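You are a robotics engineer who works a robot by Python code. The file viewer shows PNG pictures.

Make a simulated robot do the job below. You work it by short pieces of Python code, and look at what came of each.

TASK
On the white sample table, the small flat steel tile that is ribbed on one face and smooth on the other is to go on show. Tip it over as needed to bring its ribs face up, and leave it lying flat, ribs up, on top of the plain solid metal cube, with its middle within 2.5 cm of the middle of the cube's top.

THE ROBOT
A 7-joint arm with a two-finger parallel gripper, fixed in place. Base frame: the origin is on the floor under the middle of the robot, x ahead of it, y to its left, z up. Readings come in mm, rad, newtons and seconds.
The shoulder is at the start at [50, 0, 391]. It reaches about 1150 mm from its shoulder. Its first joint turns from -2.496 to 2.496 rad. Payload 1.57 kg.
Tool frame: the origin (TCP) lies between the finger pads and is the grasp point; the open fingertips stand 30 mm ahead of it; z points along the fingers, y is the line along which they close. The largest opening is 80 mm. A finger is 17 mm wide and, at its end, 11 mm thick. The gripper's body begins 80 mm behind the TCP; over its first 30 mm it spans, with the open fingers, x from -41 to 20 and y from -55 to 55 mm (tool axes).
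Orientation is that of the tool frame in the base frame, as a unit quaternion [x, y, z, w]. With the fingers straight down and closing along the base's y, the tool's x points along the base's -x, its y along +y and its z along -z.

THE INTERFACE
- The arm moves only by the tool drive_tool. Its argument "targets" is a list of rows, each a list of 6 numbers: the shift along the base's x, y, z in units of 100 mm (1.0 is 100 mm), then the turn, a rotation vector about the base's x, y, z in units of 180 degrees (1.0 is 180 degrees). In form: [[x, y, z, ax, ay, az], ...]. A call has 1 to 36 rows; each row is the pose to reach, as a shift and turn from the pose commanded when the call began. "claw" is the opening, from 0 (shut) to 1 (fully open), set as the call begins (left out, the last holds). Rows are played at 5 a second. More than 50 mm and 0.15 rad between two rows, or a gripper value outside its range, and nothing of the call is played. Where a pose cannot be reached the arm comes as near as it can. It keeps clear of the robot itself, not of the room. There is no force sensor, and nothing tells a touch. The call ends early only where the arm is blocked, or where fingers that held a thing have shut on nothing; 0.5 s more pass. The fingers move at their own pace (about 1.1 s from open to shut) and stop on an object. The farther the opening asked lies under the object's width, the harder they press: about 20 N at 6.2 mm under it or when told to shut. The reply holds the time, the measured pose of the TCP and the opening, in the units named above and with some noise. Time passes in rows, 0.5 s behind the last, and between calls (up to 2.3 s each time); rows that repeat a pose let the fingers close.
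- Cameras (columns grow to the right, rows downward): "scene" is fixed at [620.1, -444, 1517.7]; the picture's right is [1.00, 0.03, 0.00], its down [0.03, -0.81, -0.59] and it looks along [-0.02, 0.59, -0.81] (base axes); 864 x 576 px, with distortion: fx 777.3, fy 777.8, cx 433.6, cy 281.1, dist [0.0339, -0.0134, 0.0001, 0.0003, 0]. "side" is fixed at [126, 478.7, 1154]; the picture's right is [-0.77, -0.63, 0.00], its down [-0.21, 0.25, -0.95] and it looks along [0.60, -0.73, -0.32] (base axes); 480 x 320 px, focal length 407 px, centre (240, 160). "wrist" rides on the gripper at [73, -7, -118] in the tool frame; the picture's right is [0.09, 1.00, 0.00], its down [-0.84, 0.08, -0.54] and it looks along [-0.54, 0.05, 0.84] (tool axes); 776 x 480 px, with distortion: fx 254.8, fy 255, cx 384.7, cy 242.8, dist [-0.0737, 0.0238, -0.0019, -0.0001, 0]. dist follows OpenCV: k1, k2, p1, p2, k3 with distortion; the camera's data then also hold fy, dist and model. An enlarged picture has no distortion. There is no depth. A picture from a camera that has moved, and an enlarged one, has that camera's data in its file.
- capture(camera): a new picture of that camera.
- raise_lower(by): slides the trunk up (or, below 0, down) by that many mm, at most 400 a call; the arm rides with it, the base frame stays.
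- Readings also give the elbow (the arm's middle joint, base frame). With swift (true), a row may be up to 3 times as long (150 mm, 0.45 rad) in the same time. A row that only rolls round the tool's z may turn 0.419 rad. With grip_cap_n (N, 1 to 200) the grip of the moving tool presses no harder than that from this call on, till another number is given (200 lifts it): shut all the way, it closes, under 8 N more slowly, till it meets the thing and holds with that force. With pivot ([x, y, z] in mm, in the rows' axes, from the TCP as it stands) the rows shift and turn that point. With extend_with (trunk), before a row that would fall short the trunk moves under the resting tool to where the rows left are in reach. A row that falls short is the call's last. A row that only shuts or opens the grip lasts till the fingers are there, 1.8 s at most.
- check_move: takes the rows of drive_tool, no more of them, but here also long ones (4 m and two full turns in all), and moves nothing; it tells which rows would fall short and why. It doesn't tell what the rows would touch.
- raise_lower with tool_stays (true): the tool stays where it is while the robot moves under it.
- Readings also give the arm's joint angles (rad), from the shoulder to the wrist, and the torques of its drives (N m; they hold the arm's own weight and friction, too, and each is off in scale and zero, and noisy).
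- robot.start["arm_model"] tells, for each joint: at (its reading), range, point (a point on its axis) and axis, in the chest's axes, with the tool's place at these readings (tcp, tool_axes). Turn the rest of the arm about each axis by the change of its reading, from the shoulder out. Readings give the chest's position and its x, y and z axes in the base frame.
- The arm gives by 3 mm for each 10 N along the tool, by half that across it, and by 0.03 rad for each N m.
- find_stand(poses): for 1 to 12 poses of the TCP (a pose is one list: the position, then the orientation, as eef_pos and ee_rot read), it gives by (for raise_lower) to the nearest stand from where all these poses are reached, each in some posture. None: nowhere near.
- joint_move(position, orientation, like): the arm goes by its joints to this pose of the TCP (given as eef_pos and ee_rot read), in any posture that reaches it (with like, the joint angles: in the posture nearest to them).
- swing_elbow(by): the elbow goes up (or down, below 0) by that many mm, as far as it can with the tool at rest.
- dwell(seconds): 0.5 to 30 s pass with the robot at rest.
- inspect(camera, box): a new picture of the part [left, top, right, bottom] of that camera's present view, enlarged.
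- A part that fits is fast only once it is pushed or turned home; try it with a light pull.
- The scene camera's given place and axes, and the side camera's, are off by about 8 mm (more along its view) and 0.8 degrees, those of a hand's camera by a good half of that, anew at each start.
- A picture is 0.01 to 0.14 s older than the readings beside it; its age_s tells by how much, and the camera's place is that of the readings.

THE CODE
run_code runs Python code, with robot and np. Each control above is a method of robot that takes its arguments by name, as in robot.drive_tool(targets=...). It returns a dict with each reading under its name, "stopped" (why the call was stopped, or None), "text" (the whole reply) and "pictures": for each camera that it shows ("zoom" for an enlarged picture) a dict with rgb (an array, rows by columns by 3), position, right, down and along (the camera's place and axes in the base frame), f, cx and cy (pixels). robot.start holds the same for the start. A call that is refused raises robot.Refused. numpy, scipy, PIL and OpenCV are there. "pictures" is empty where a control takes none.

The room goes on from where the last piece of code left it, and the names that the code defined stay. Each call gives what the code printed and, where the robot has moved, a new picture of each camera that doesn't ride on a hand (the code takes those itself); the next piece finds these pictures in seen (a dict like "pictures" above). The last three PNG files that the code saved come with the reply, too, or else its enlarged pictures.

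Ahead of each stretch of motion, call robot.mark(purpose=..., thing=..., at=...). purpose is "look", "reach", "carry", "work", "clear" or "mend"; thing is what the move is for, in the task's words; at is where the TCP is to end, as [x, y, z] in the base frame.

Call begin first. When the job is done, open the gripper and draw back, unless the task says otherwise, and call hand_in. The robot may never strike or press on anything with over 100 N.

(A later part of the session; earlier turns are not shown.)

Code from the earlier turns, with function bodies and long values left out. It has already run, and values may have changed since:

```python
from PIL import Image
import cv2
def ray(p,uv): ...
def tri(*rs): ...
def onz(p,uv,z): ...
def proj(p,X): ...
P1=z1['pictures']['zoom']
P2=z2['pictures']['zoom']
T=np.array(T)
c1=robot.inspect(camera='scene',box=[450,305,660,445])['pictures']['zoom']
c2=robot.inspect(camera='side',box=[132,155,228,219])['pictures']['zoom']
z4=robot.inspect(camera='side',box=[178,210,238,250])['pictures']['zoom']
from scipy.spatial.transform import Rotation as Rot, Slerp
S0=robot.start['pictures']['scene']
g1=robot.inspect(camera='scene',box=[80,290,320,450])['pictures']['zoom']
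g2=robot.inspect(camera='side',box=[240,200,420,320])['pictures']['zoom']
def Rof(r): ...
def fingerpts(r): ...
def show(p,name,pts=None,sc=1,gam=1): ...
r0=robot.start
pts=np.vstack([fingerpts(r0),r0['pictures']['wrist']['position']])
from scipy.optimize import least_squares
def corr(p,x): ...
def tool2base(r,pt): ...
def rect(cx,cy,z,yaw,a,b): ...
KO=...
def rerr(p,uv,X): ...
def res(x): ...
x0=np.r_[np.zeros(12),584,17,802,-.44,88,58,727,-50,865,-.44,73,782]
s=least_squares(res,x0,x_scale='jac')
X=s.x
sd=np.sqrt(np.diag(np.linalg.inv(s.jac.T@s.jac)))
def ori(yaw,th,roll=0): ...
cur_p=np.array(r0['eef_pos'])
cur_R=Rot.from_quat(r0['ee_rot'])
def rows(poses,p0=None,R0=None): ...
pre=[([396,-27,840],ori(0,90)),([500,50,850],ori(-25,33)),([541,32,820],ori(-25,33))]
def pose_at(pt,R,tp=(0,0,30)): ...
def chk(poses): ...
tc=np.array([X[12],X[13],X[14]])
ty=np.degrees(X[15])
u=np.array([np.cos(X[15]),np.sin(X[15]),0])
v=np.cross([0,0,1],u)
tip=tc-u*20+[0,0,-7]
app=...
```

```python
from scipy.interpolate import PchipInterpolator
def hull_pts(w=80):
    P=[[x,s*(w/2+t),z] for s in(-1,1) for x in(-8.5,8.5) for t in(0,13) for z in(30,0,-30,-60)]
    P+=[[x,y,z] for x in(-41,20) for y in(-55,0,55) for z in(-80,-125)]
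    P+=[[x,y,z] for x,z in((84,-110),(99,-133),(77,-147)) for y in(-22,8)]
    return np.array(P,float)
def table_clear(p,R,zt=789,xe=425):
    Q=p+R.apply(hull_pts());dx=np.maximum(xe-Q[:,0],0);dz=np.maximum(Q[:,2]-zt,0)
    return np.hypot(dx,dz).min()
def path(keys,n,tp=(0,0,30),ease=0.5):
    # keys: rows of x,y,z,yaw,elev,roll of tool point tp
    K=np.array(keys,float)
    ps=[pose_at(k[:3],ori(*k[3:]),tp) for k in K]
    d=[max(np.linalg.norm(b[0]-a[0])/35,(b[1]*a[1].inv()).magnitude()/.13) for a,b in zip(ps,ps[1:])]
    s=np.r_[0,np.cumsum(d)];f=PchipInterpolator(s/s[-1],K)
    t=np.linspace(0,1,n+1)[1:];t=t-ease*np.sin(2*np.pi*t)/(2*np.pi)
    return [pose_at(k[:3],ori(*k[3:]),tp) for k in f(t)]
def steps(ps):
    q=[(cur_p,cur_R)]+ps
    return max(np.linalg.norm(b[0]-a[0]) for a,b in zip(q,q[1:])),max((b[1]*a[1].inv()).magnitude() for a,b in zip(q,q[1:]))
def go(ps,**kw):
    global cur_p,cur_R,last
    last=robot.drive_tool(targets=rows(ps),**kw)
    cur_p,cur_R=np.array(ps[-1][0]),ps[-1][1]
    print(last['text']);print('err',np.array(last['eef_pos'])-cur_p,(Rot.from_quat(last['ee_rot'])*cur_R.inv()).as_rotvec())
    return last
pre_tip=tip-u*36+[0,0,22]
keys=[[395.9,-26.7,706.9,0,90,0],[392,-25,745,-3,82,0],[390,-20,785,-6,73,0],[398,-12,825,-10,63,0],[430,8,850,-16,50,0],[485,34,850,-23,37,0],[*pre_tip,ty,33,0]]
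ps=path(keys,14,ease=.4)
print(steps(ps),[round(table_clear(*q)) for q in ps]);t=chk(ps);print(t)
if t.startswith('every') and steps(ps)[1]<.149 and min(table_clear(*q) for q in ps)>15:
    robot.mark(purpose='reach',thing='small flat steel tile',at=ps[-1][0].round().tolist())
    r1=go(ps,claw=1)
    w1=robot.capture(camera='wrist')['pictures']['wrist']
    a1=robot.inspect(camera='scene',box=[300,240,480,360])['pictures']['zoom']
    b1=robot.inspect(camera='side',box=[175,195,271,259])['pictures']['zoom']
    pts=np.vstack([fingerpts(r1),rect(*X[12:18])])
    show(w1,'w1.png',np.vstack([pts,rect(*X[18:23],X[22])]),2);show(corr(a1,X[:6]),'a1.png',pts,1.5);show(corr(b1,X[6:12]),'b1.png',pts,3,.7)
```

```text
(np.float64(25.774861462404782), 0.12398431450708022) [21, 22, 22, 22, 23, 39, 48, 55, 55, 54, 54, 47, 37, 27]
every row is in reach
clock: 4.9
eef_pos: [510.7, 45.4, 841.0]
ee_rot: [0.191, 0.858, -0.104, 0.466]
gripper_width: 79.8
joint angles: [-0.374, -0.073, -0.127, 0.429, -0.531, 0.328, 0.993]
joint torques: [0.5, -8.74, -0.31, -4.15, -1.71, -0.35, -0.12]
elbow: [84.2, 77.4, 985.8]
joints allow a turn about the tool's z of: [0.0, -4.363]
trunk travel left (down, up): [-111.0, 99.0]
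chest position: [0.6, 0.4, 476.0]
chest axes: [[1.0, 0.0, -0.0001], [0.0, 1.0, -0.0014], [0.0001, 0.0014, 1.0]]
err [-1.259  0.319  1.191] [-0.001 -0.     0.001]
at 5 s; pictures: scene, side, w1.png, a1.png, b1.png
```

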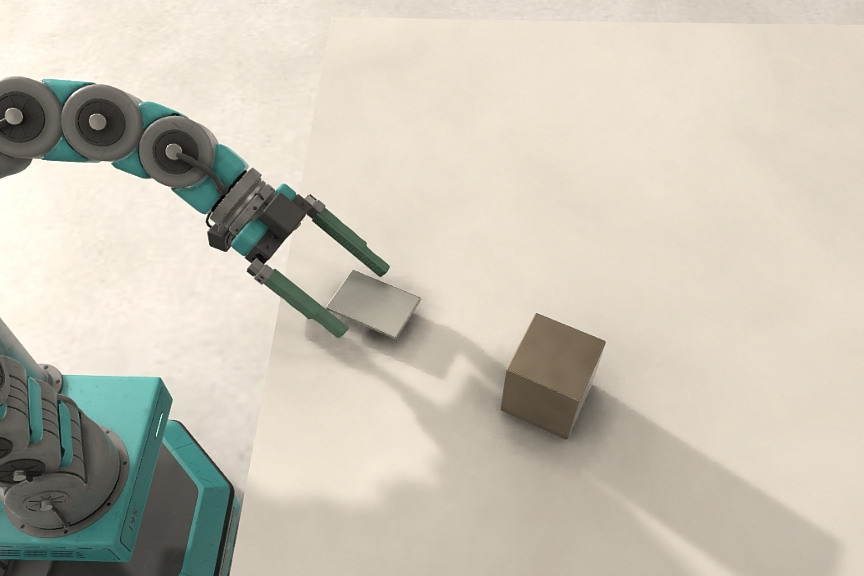

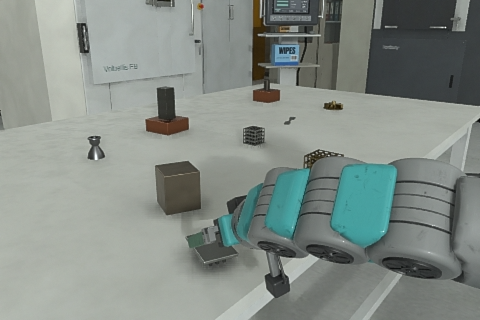

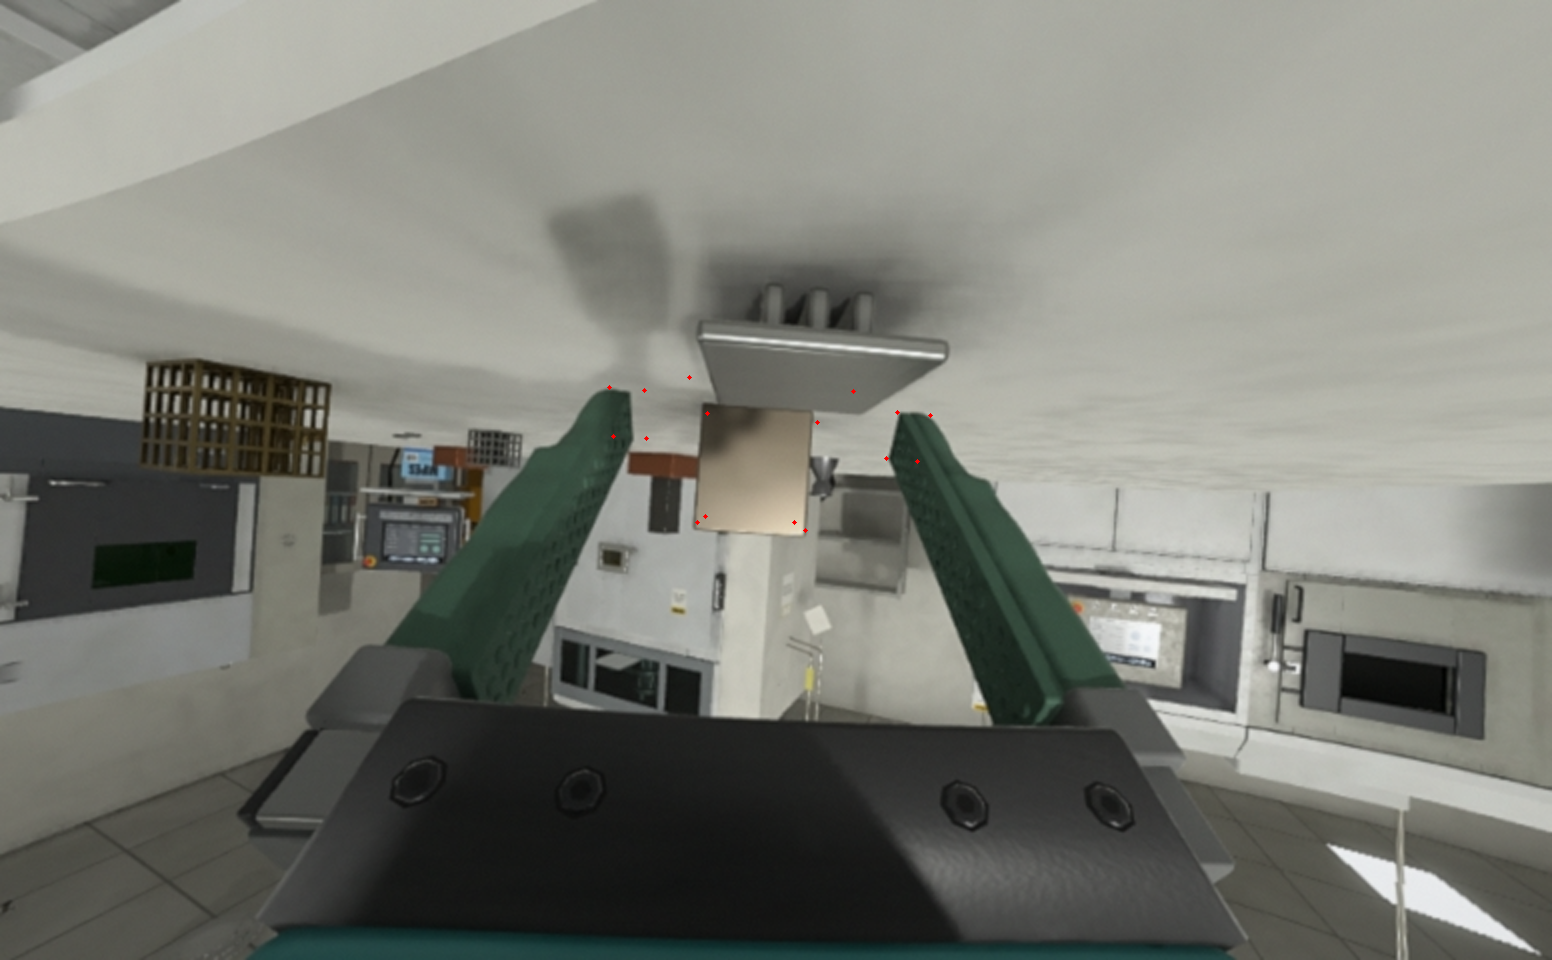

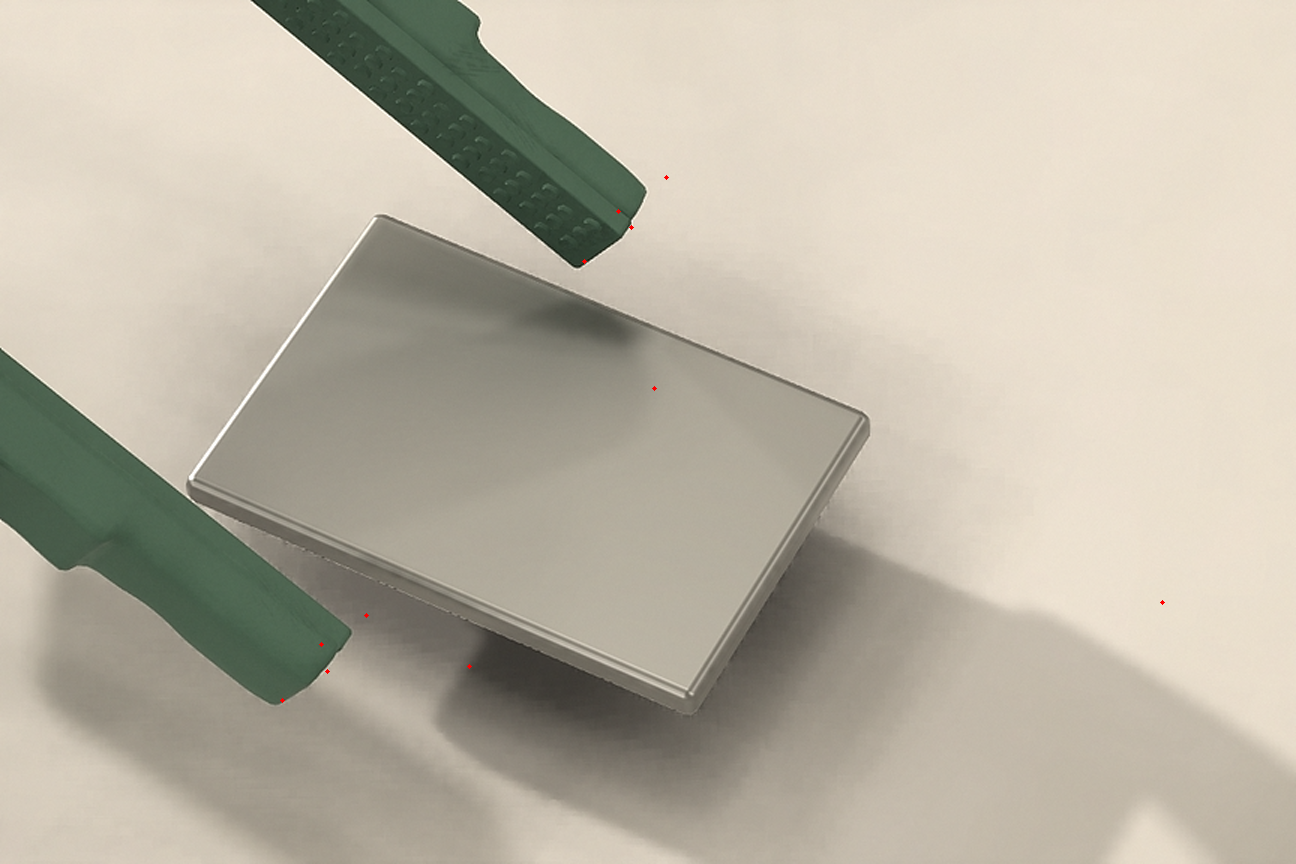

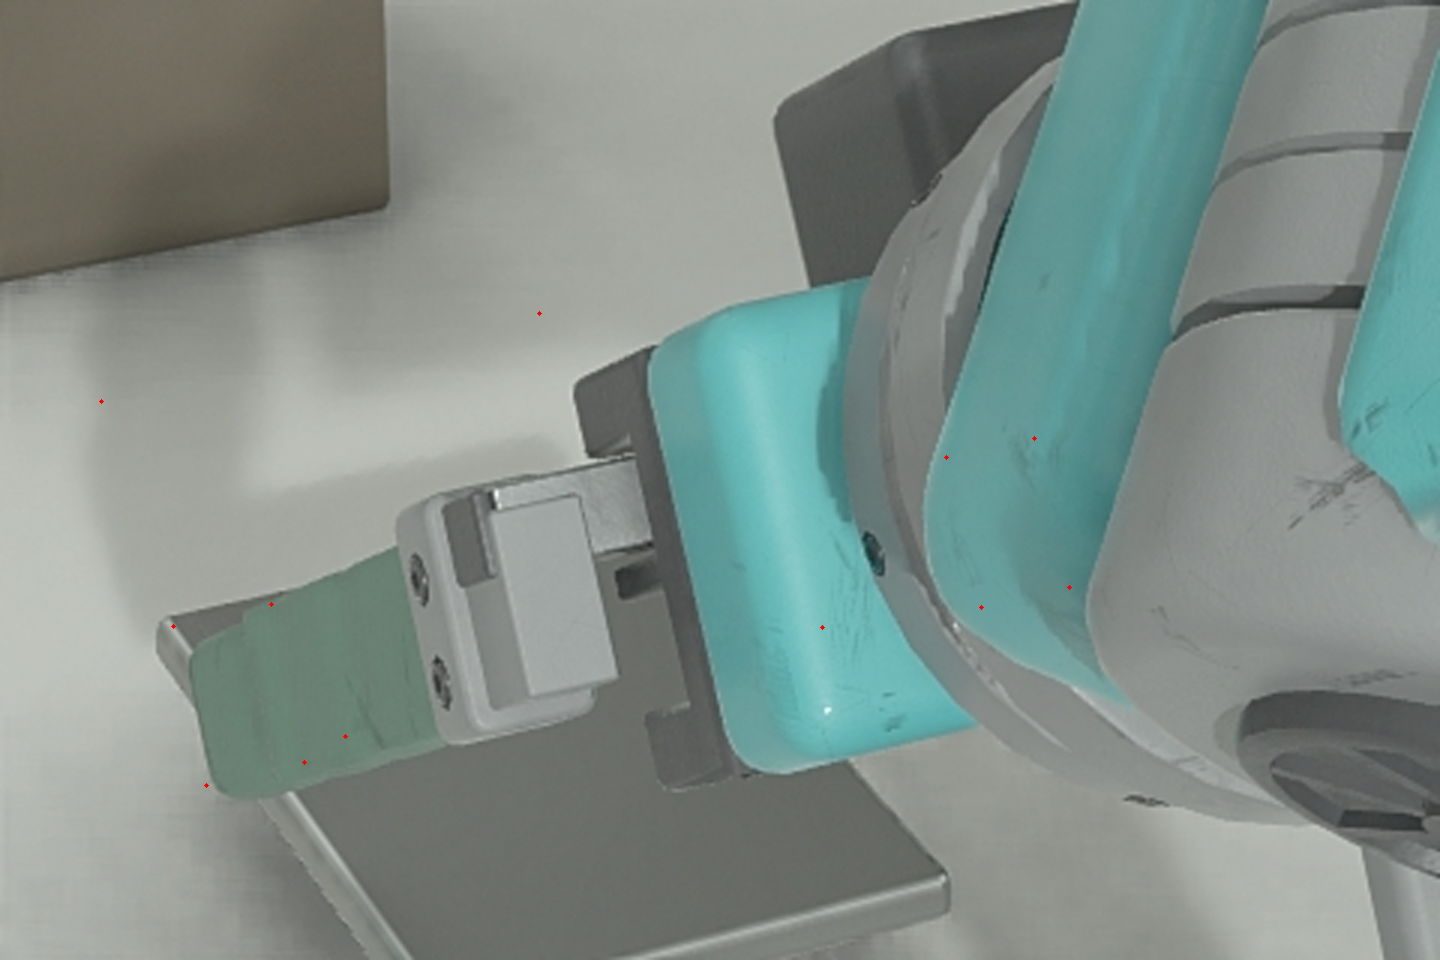

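```python
a2=robot.inspect(camera='scene',box=[300,240,480,360])['pictures']['zoom']
print('diff',np.abs(cv2.blur(a2['rgb'],(5,5)).astype(float)-cv2.blur(a1['rgb'],(5,5))).max())
w2=robot.inspect(camera='wrist',box=[270,130,500,275])['pictures']['zoom']
b2=robot.inspect(camera='side',box=[178,220,250,268])['pictures']['zoom']
print(w2['rgb'].shape)
show(w2,'w2.png',None,2,.7);show(a2,'a2.png',None,1.5,.8);show(b2,'b2.png',None,3,.7)
print([onz(corr(a1,X[:6]),np.array(q)/1.5,X[14]) for q in [(379,215),(868,414),(692,694),(189,480)]])
```

```text
diff 2.0
(481, 776, 3)
[array([512.017,  87.651, 808.47 ]), array([591.418,  51.395, 808.47 ]), array([567.31 ,  -0.682, 808.47 ]), array([487.683,  35.643, 808.47 ])]
at 5 s; pictures: w2.png, a2.png, b2.png
```

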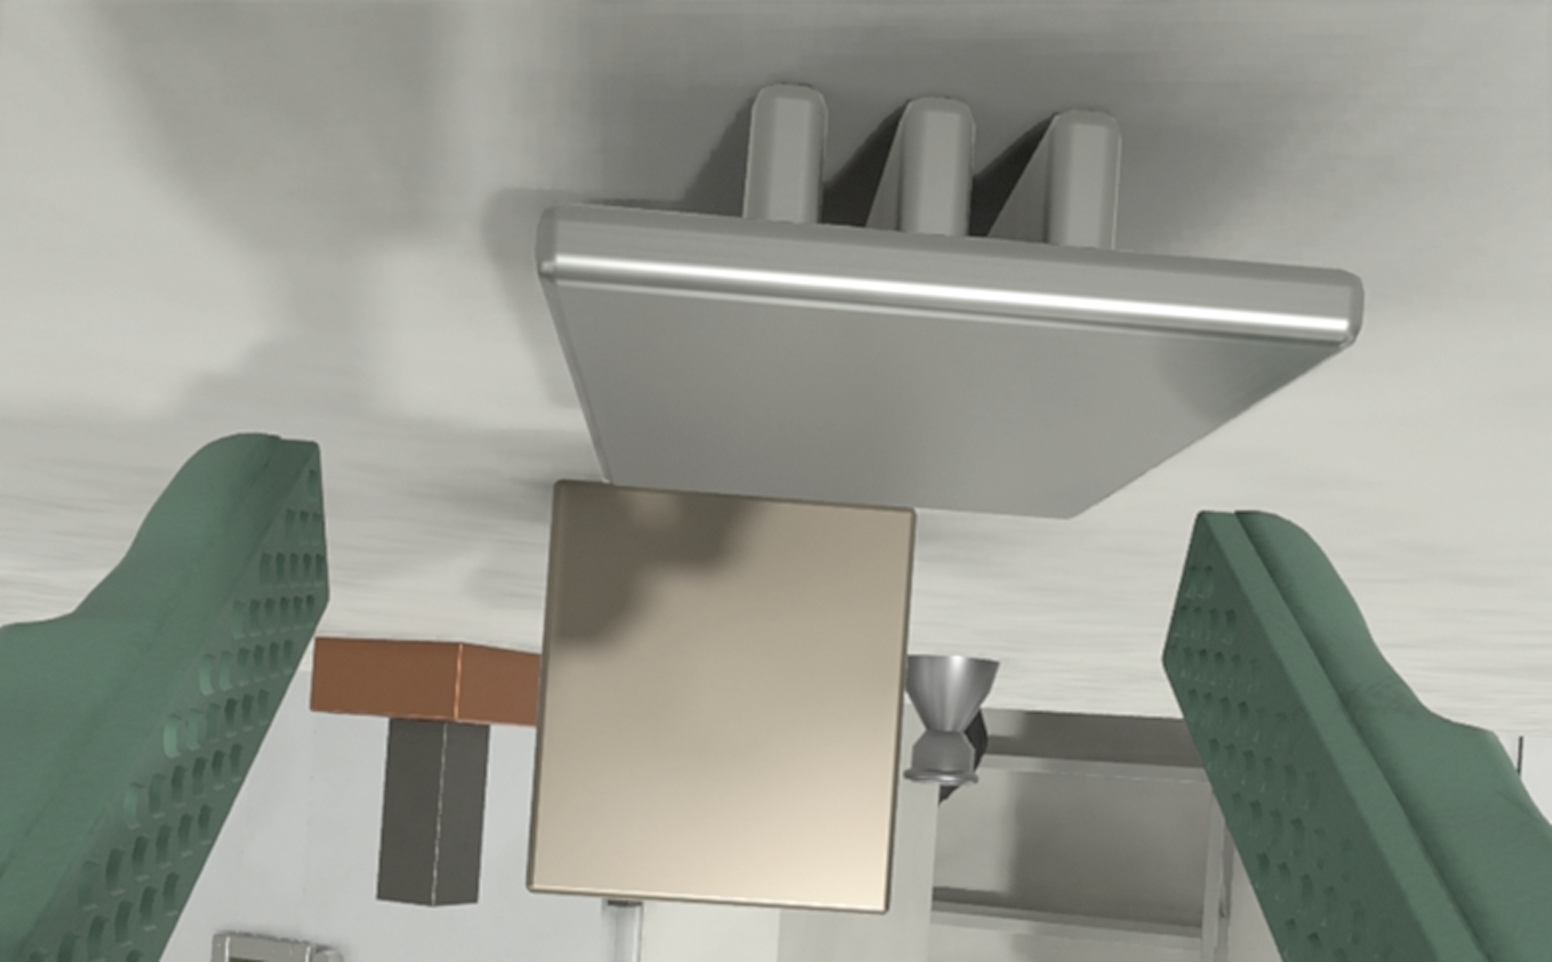

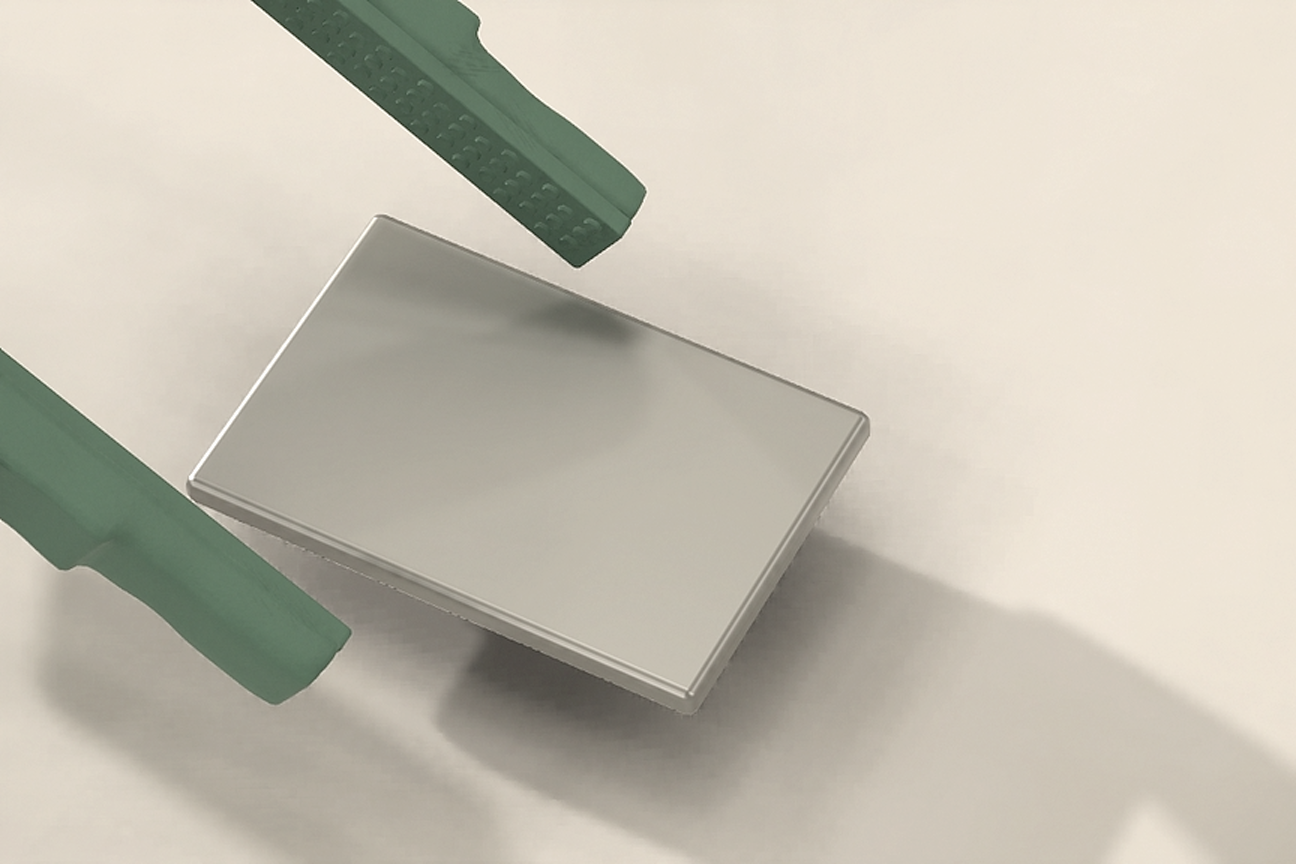

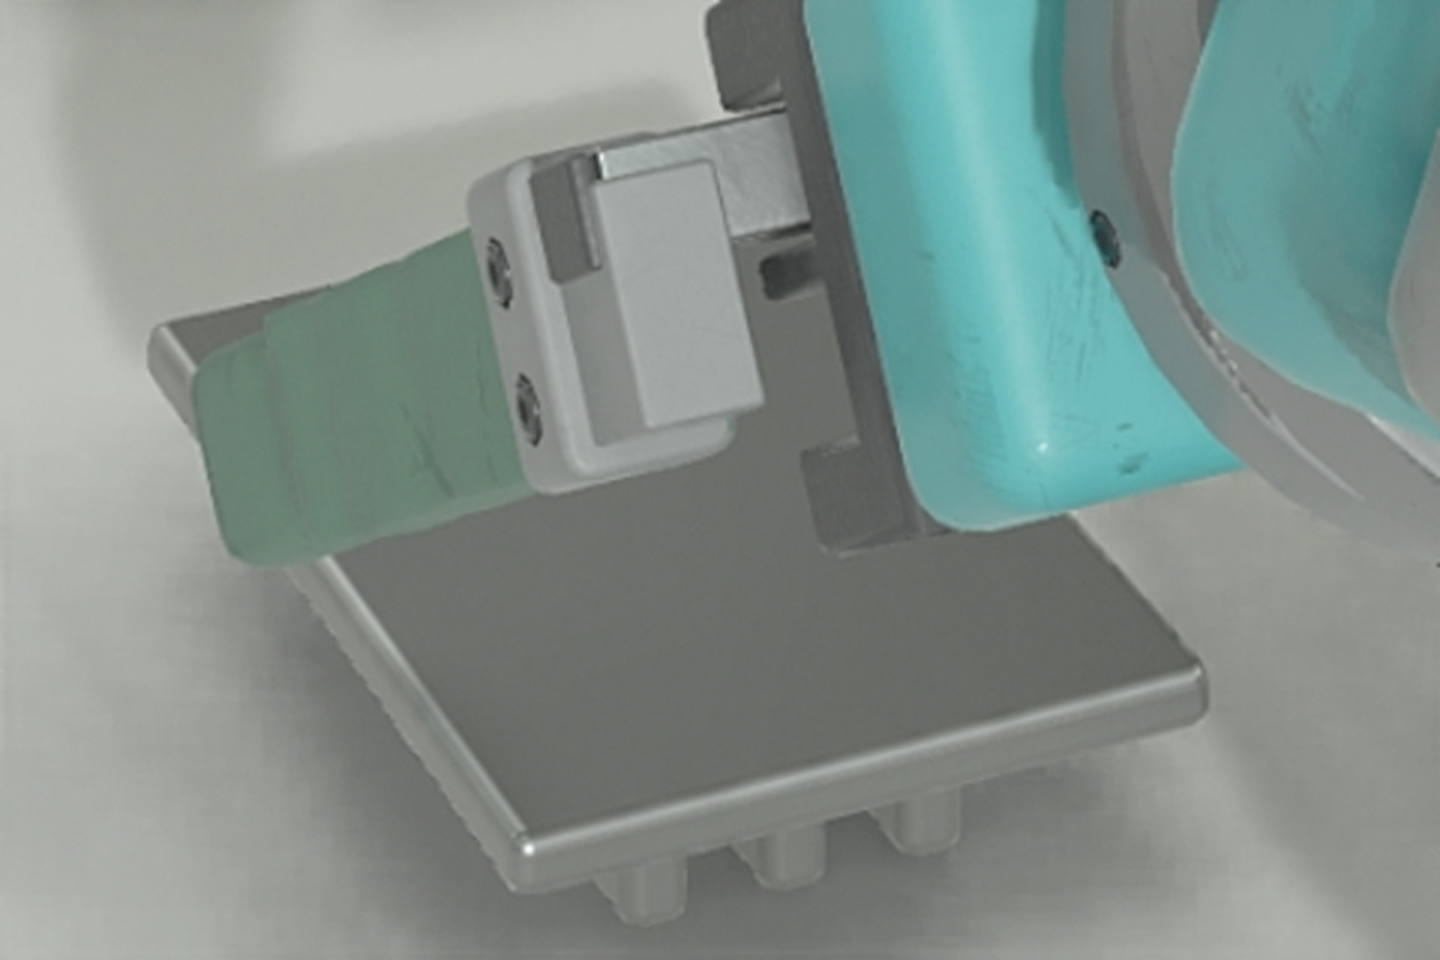

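```python
def wcorr(p,r,x):
    R=Rof(r);return corr(p,np.r_[R@x[:3],R@x[3:6]])
def res2(x):
    cs=[x[:6],x[6:12]];o=[]
    for c in cs:o+=[c[:3]/6,c[3:]/0.009]
    cw=x[24:30];o+=[cw[:3]/3,cw[3:]/0.005]
    hw,ho,tz,sa,sy,sz=x[33:39];o+=[np.array([(hw-8.5)/.5,(ho-40)/1,(tz-30)/1])]
    d0,d1=x[39:42],x[42:45];o+=[d0/.7,d1/.7]
    Tt=rect(*x[12:18]);Ct=rect(*x[18:23],x[22]);Cb=rect(x[18],x[19],x[23],x[21],x[22],x[22]);Tn=rect(x[30],x[31],x[14],x[32],x[16],x[17])
    W=wcorr(w2,r1,cw)
    o+=[rerr(corr(P1,cs[0]),[(296,99),(664,254),(539,469),(160,302)],Tt)/.4,
        rerr(corr(P2,cs[1]),[(182,240),(87,108),(257,75),(366,196)],Tt)/.4,
        rerr(corr(c1,cs[0]),[(355,34),(640,149),(531,391),(235,264)],Ct)/.4,
        rerr(corr(c2,cs[1]),np.array([(327,218),(230,105),(562,58),(678,165)])/2,Ct)/.4,
        rerr(corr(c1,cs[0]),[(483,552),(209,433)],Cb[2:])/.6,
        rerr(corr(c2,cs[1]),np.array([(345,602),(252,467),(689,537)])/2,Cb[[0,1,3]])/.6,
        rerr(corr(a2,cs[0]),np.array([(379,215),(868,414),(692,694),(189,480)])/1.5,Tn)/.4,
        rerr(corr(b2,cs[1]),np.array([(526,850),(156,327),(1203,663)])/3,Tn[[0,1,3]])/.4,
        rerr(W,np.array([(1354,335),(1070,517),(544,270)])/2,Tn[[0,1,3]])/.4,
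        rerr(W,np.array([(886,911),(530,889)])/2,Ct[[0,3]])/.5,
        rerr(W,np.array([(319,442),(329,600),(1199,512),(1162,659)])/2,tool2base(r1,[[hw,-ho,tz],[-hw,-ho,tz],[hw,ho,tz],[-hw,ho,tz]]))/.4,
        rerr(corr(a2,cs[0]),np.array([(578,268),(624,236),(352,632)])/1.5,d1+tool2base(r1,[[hw,ho,tz],[-hw,ho,tz],[-hw,-ho,tz]]))/.4,
        rerr(corr(g2,cs[1]),np.array([(586,782),(653,814),(371,578),(415,597)])/3,d0+tool2base(r0,[[-hw,-ho,tz],[hw,-ho,tz],[-sa,sy,sz],[sa,sy,sz]]))/.5,
        rerr(corr(g1,cs[0]),np.array([(913,422),(990,424),(742,592),(793,593)])/1.5,d0+tool2base(r0,[[hw,ho,tz],[-hw,ho,tz],[sa,-sy,sz],[-sa,-sy,sz]]))/.5,
        rerr(corr(b2,cs[1]),np.array([(499,273),(529,409)])/3,d1+tool2base(r1,[[-sa,sy,sz],[sa,sy,sz]]))/.5]
    return np.concatenate(o)
s=least_squares(res2,np.r_[X[:24],np.zeros(6),539,43,-.43,8.5,40,30,5,55,-55,np.zeros(6)],x_scale='jac');Y=s.x
sd=np.sqrt(np.diag(np.linalg.inv(s.jac.T@s.jac)))
print(s.cost,len(s.fun),np.abs(s.fun).max());print(Y[:12]);print(Y[12:24],sd[12:24]);print(Y[24:30]);print(Y[30:33],sd[30:33]);print(Y[33:])
tc=np.array([Y[30],Y[31],Y[14]]);ty=np.degrees(Y[32]);u=np.array([np.cos(Y[32]),np.sin(Y[32]),0]);v=np.cross([0,0,1],u)
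W=wcorr(w2,r1,Y[24:30]);B2=corr(b2,Y[6:12])
for a,b in [((1087,111),(648,920)),((940,98),(792,885)),((791,85),(927,851)),((1355,272),(522,890)),((548,207),(1203,712))]:
    q,e=tri(ray(W,np.array(a)/2),ray(B2,np.array(b)/3));print(np.array([u,v,[0,0,1]])@(q-tc),q[2],e[0])
Sc=corr(S0,Y[:6]);print('edge',[onz(Sc,q,Y[23]) for q in[(330,18),(272,340),(232,570)]])
W1=wcorr(w1,r1,Y[24:30]);print([onz(W1,np.array(q)/2,Y[23]) for q in[(0,122),(250,0),(0,222),(595,0)]])
for th in (4,6,8,10,14,18):
    tip=tc-u*20+[0,0,-2.5]
    print(th,chk([pose_at(tc-u*12+[0,0,10],ori(ty,(33+th)/2)),pose_at(tip,ori(ty,th))]),table_clear(*pose_at(tip,ori(ty,th)),zt=Y[23]))
```

```text
17.667947770940035 127 1.6859907330207047
[ 2.527 -8.675  3.599  0.008 -0.001 -0.     0.498 -4.895  5.163 -0.008  0.001  0.002]
[586.274  11.28  811.034  -0.438  88.     57.867 729.818 -56.035 873.825  -0.435  73.113 790.663] [0.828 0.515 0.539 0.004 0.445 0.315 1.274 0.956 0.604 0.004 0.351 0.78 ]
[-2.193  1.395  4.447 -0.005  0.002  0.004]
[540.344  44.096  -0.431] [0.734 0.379 0.004]
[  8.243  41.078  29.362   4.766  56.463 -74.243   0.19    0.476   0.14   -0.314  -0.265   0.089]
[-26.936  12.279 -21.566] 789.4679539838322 0.0567765324818139
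[-27.625   0.044 -21.283] 789.750898780084 0.03236285370937892
[-27.27  -12.054 -21.507] 789.5273598090727 0.09222374261947927
[-43.513  29.088  -4.659] 806.3746289818506 0.2740712729721732
[-42.892 -29.274  -4.629] 806.4053819242728 0.1783346957171371
edge [array([427.378, 595.307, 790.663]), array([429.533,   3.492, 790.663]), array([ 432.59 , -243.93 ,  790.663])]
[array([416.054, -64.21 , 790.663]), array([416.065,  13.91 , 790.663]), array([ 429.266, -139.21 ,  790.663]), array([429.027,  54.758, 790.663])]
4 every row is in reach 5.593160762259231
6 every row is in reach 9.417793544971573
8 every row is in reach 9.453951071298548
10 every row is in reach 9.500363754998261
14 every row is in reach 9.62371598225593
18 every row is in reach 9.787249267093216
at 5 s; pictures: scene, side
```

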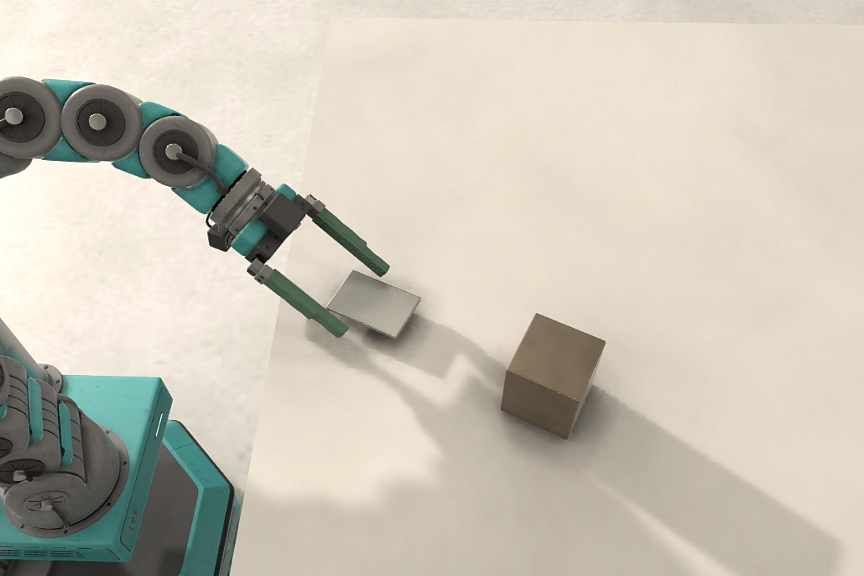

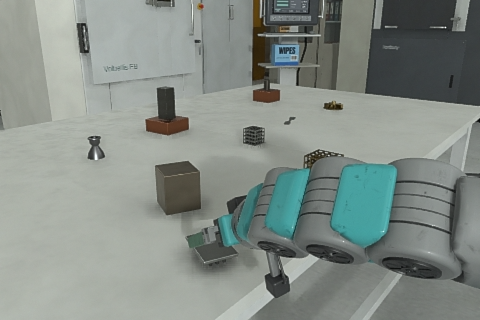

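```python
Dd=corr(seen['side'],Y[6:12])
print('gold lattice',tri(ray(W1,(235/2,470/2)),ray(Dd,(323,153))),[onz(W1,np.array(q)/2,790) for q in[(146,362),(197,359),(331,383)]])
def table_clear(p,R,zt=790.5,xe=428):
    Q=p+R.apply(hull_pts());dx=np.maximum(xe-Q[:,0],0);dz=np.maximum(Q[:,2]-zt,0)
    return np.hypot(dx,dz).min()
tip=tc-u*21;tip[2]=808.0
k0=[*(cur_p+cur_R.apply([0,0,30])),np.degrees(X[15]),33,0]
m=tc-u*14;m[2]=821
gk=[k0,[*m,ty,18,0],[*tip,ty,6,0]]
gp=path(gk,7,ease=.5)
print(steps(gp),[round(table_clear(*q)) for q in gp])
print([ (np.array([u,v,[0,0,1]])@(p+R.apply([8.5,40,30])-tc)).round(1) for p,R in gp])
cc=np.array([Y[18],Y[19],Y[20]]);yw=np.degrees(Y[21])+45;uu=np.array([np.cos(np.radians(yw)),np.sin(np.radians(yw)),0]);vv=np.cross([0,0,1],uu)
e=cc-uu*31+[0,0,3]
for sg in(1,-1):
  for th2 in(-6,-3,0):
    ck=[[*tip,ty,6,0],[*(tip+[0,0,45]),ty,7,0],[*(tip+[15,-8,105]),ty+5,8,sg*35],[585,-12,935,-8,6,sg*100],[655,-52,928,10,0,sg*160],[*(e+[0,0,25]),yw,th2,sg*180]]
    cp=path(ck,27,ease=0)
    print(sg,th2,min(table_clear(*q) for q in cp[1:]),chk(gp+cp+[pose_at(e,ori(yw,th2,180)),pose_at(e-uu*70+[0,0,30],ori(yw,th2,180))]))
```

```text
gold lattice (array([ 564.959, -382.645,  860.573]), [np.float64(3.8497829099022187), np.float64(3.8497829099023138)]) [array([ 528.598, -423.707,  790.   ]), array([ 529.085, -352.793,  790.   ]), array([ 597.222, -344.708,  790.   ])]
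(np.float64(8.043160689965516), 0.09986399421580183) [26, 25, 24, 22, 17, 12, 9]
[array([-7.3, 31.3,  5.1]), array([-10.3,  34.7,   4.5]), array([-14.1,  38.5,   3.3]), array([-17.3,  40.2,   1.2]), array([-19.6,  40.6,  -3.5]), array([-21.1,  40.4,  -8.2]), array([-21.9,  40. , -11.5])]
1 -6 39.292357555658526 would fall short: row 25, 26, 27, 28, 29, 30, 31, 32, 33, 34, 35, 36 (row 25: joint 3, 7 at its end (1 is at the shoulder); short by 8.0 mm and 0.105 rad; another posture of the arm reaches the last pose; with extend_with the robot looks for a place from which the rows are in reach)
1 -3 39.27554350522754 would fall short: row 25, 26, 27, 28, 29, 30, 31, 32, 33, 34, 35, 36 (row 25: joint 3, 7 at its end (1 is at the shoulder); short by 7.0 mm and 0.105 rad; another posture of the arm reaches the last pose; with extend_with the robot looks for a place from which the rows are in reach)
1 0 39.26667367242234 would fall short: row 25, 26, 27, 28, 29, 30, 31, 32, 33, 34, 35, 36 (row 25: joint 3, 7 at its end (1 is at the shoulder); short by 7.0 mm and 0.105 rad; another posture of the arm reaches the last pose; with extend_with the robot looks for a place from which the rows are in reach)
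-1 -6 40.86828097743901 every row is in reach
-1 -3 40.84654471119205 every row is in reach
-1 0 40.84876896936318 every row is in reach
at 5 s; pictures: scene, side
```

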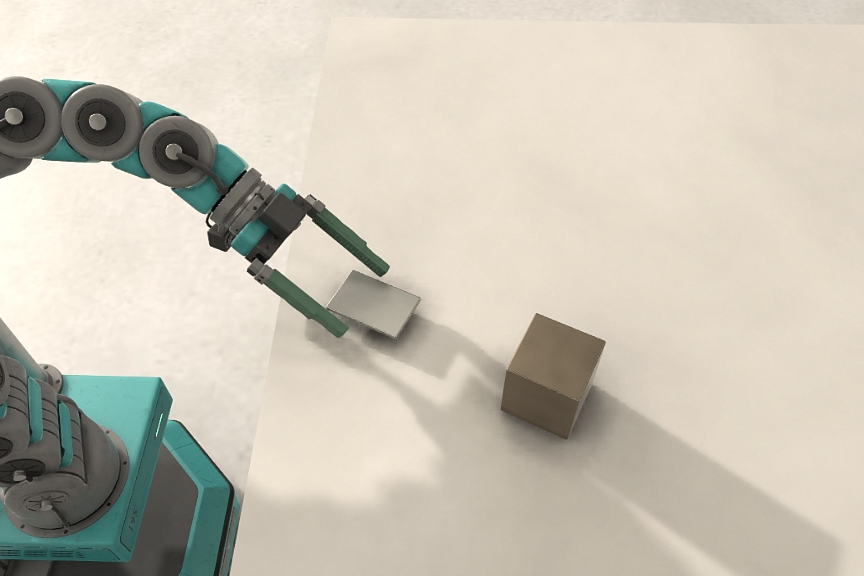

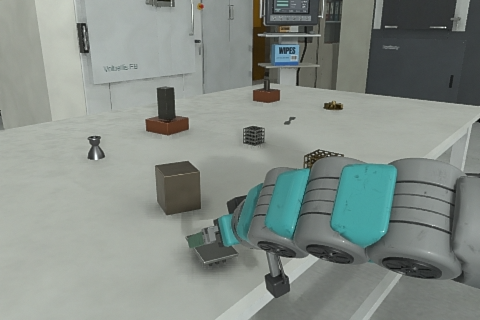

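```python
robot.mark(purpose='reach',thing='small flat steel tile',at=gp[-1][0].round().tolist())
r2=go(gp)
w3=robot.inspect(camera='wrist',box=[270,130,500,275])['pictures']['zoom']
a3=robot.inspect(camera='scene',box=[250,230,430,350])['pictures']['zoom']
Tn=rect(Y[30],Y[31],Y[14],Y[32],Y[16],Y[17])
pts=np.vstack([fingerpts(r2),Tn])
show(wcorr(w3,r2,Y[24:30]),'w3.png',pts,2,.7);show(corr(a3,Y[:6]),'a3.png',pts,1.5)
```

```text
clock: 8.2
eef_pos: [493.6, 65.6, 811.1]
ee_rot: [0.16, 0.725, -0.143, 0.654]
gripper_width: 79.8
joint angles: [-0.805, -0.098, -0.098, 0.59, -1.499, 0.363, 2.061]
joint torques: [-0.36, -7.61, -2.01, -3.57, -2.12, 0.29, -0.1]
elbow: [67.0, 71.3, 942.8]
joints allow a turn about the tool's z of: [0.873, -5.061]
trunk travel left (down, up): [-111.0, 99.0]
chest position: [-0.5, 0.6, 476.8]
chest axes: [[1.0, 0.0, 0.0001], [0.0, 1.0, -0.0013], [-0.0001, 0.0013, 1.0]]
err [-0.558  0.265 -0.036] [ 0.001 -0.002 -0.002]
at 8 s; pictures: scene, side, w3.png, a3.png
```

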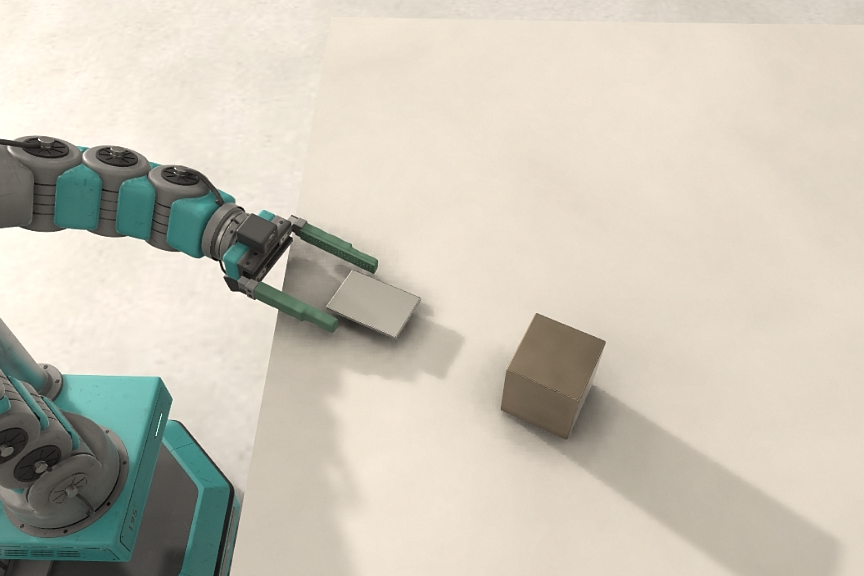

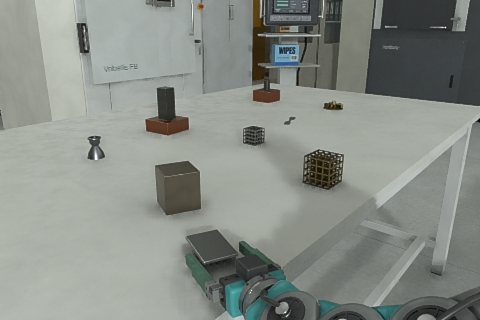

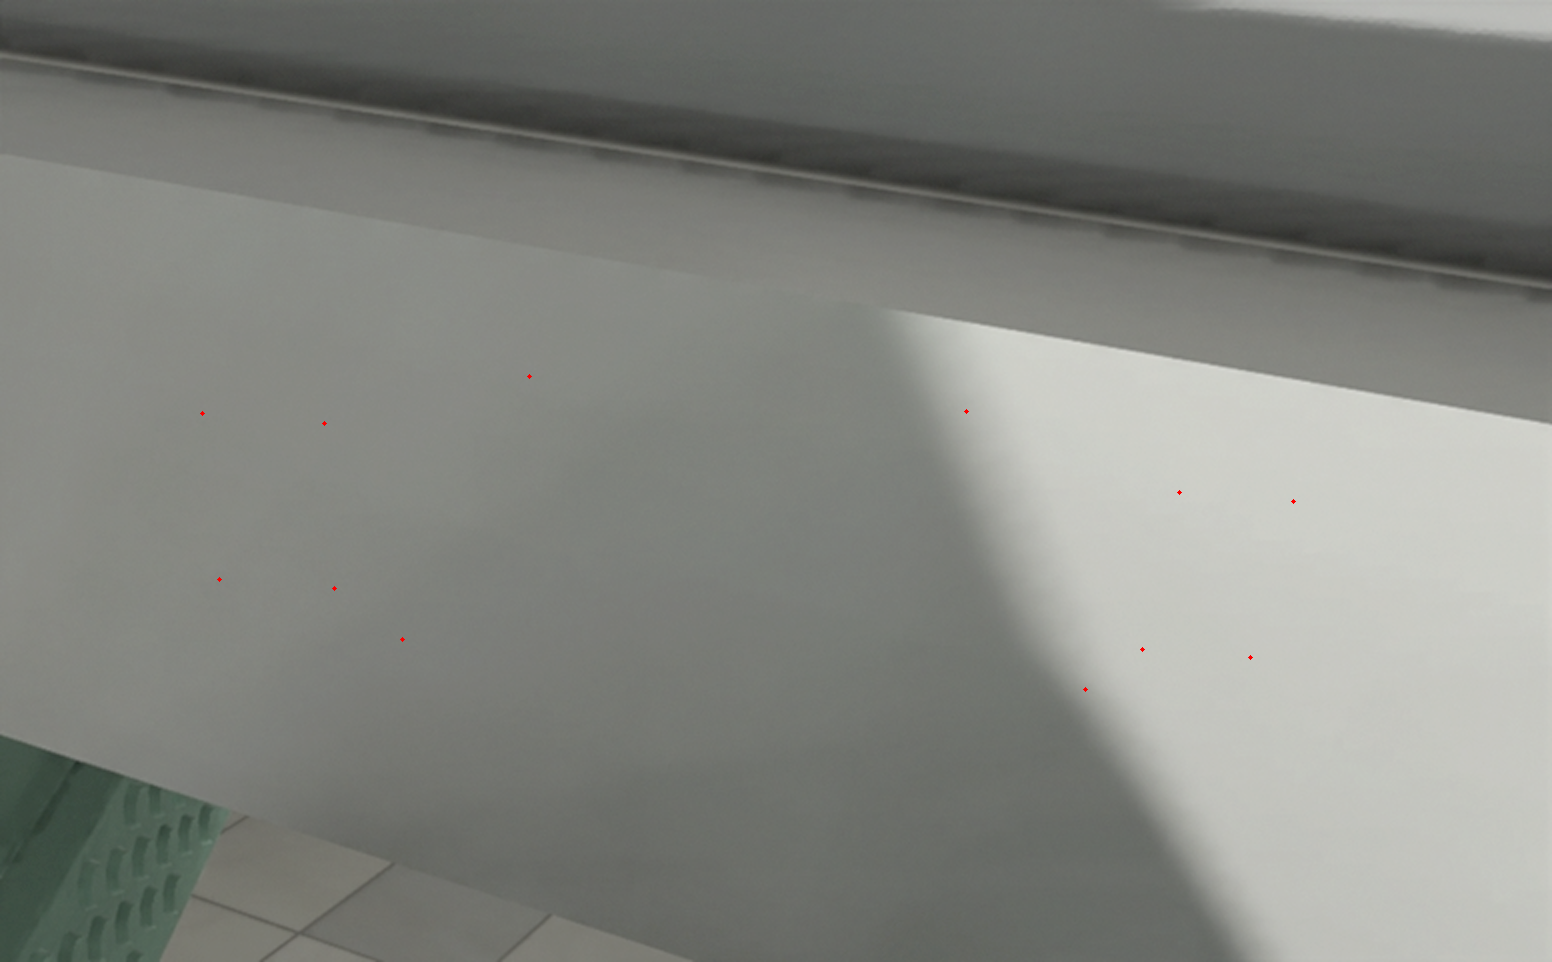

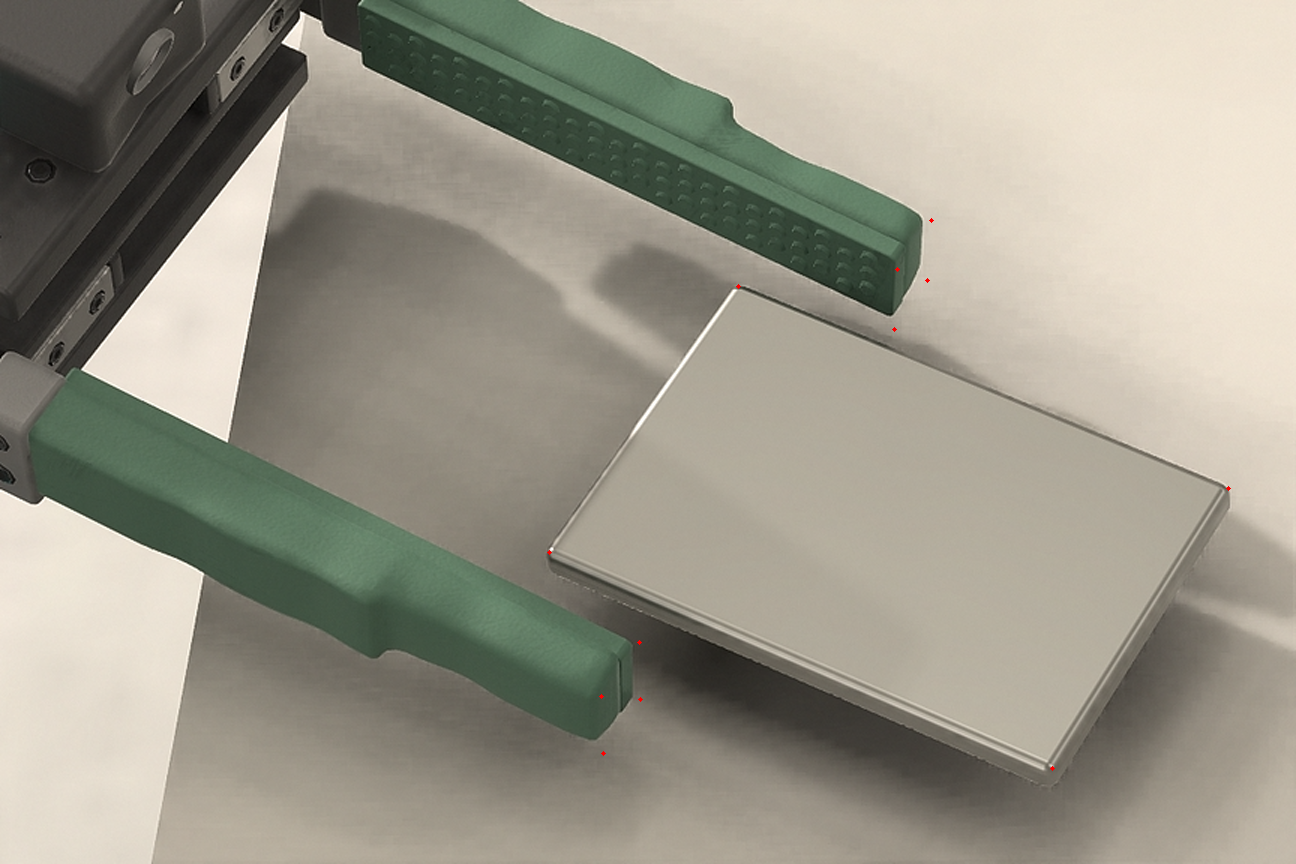

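```python
r3=go([(cur_p,cur_R)],claw=0)
if 52<r3['gripper_width']<61:
    lp=path([[*tip,ty,6,0],[*(tip+[0,0,45]),ty,7,0]],4,ease=.6)
    robot.mark(purpose='carry',thing='small flat steel tile',at=lp[-1][0].round().tolist())
    r4=go(lp)
    w4=robot.inspect(camera='wrist',box=[270,130,500,275])['pictures']['zoom']
    a4=robot.inspect(camera='scene',box=[265,215,445,335])['pictures']['zoom']
    b4=robot.inspect(camera='side',box=[172,200,262,260])['pictures']['zoom']
    Ttool=(Tn-np.array(r3['eef_pos']))@Rof(r3);print(Ttool)
    pts=np.vstack([fingerpts(r4),tool2base(r4,Ttool)])
    show(wcorr(w4,r4,Y[24:30]),'w4.png',pts,2,.7);show(corr(a4,Y[:6]),'a4.png',pts,1.5);show(corr(b4,Y[6:12]),'b4.png',pts,3,.7)
```

```text
clock: 9.6
eef_pos: [493.5, 65.4, 810.6]
ee_rot: [0.158, 0.725, -0.143, 0.655]
gripper_width: 59.7
joint angles: [-0.803, -0.098, -0.099, 0.59, -1.499, 0.361, 2.061]
joint torques: [0.38, -5.0, -1.86, -1.45, -1.84, 0.22, -0.04]
elbow: [67.0, 71.3, 942.8]
joints allow a turn about the tool's z of: [0.873, -5.061]
trunk travel left (down, up): [-111.0, 99.0]
chest position: [-0.5, 0.7, 476.8]
chest axes: [[1.0, 0.0, 0.0001], [0.0, 1.0, -0.0014], [-0.0001, 0.0014, 1.0]]
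err [-0.658  0.065 -0.536] [-0.002 -0.003  0.002]
clock: 10.8
eef_pos: [494.1, 66.8, 859.2]
ee_rot: [0.16, 0.732, -0.144, 0.647]
gripper_width: 59.7
joint angles: [-0.801, -0.105, -0.052, 0.546, -1.461, 0.384, 1.843]
joint torques: [0.4, -14.49, -4.6, -10.99, -4.63, 1.36, -0.06]
elbow: [68.1, 49.1, 964.2]
joints allow a turn about the tool's z of: [1.047, -4.712]
trunk travel left (down, up): [-111.0, 99.0]
chest position: [0.4, 0.1, 475.2]
chest axes: [[1.0, 0.0, -0.0003], [0.0, 1.0, -0.0013], [0.0003, 0.0013, 1.0]]
err [-0.112  1.49   2.544] [-0.003  0.002 -0.003]
[[ -1.201  29.138   7.422]
 [-10.099  29.003  94.971]
 [-10.069 -28.864  94.885]
 [ -1.171 -28.729   7.335]]
at 11 s; pictures: scene, side, w4.png, a4.png, b4.png
```

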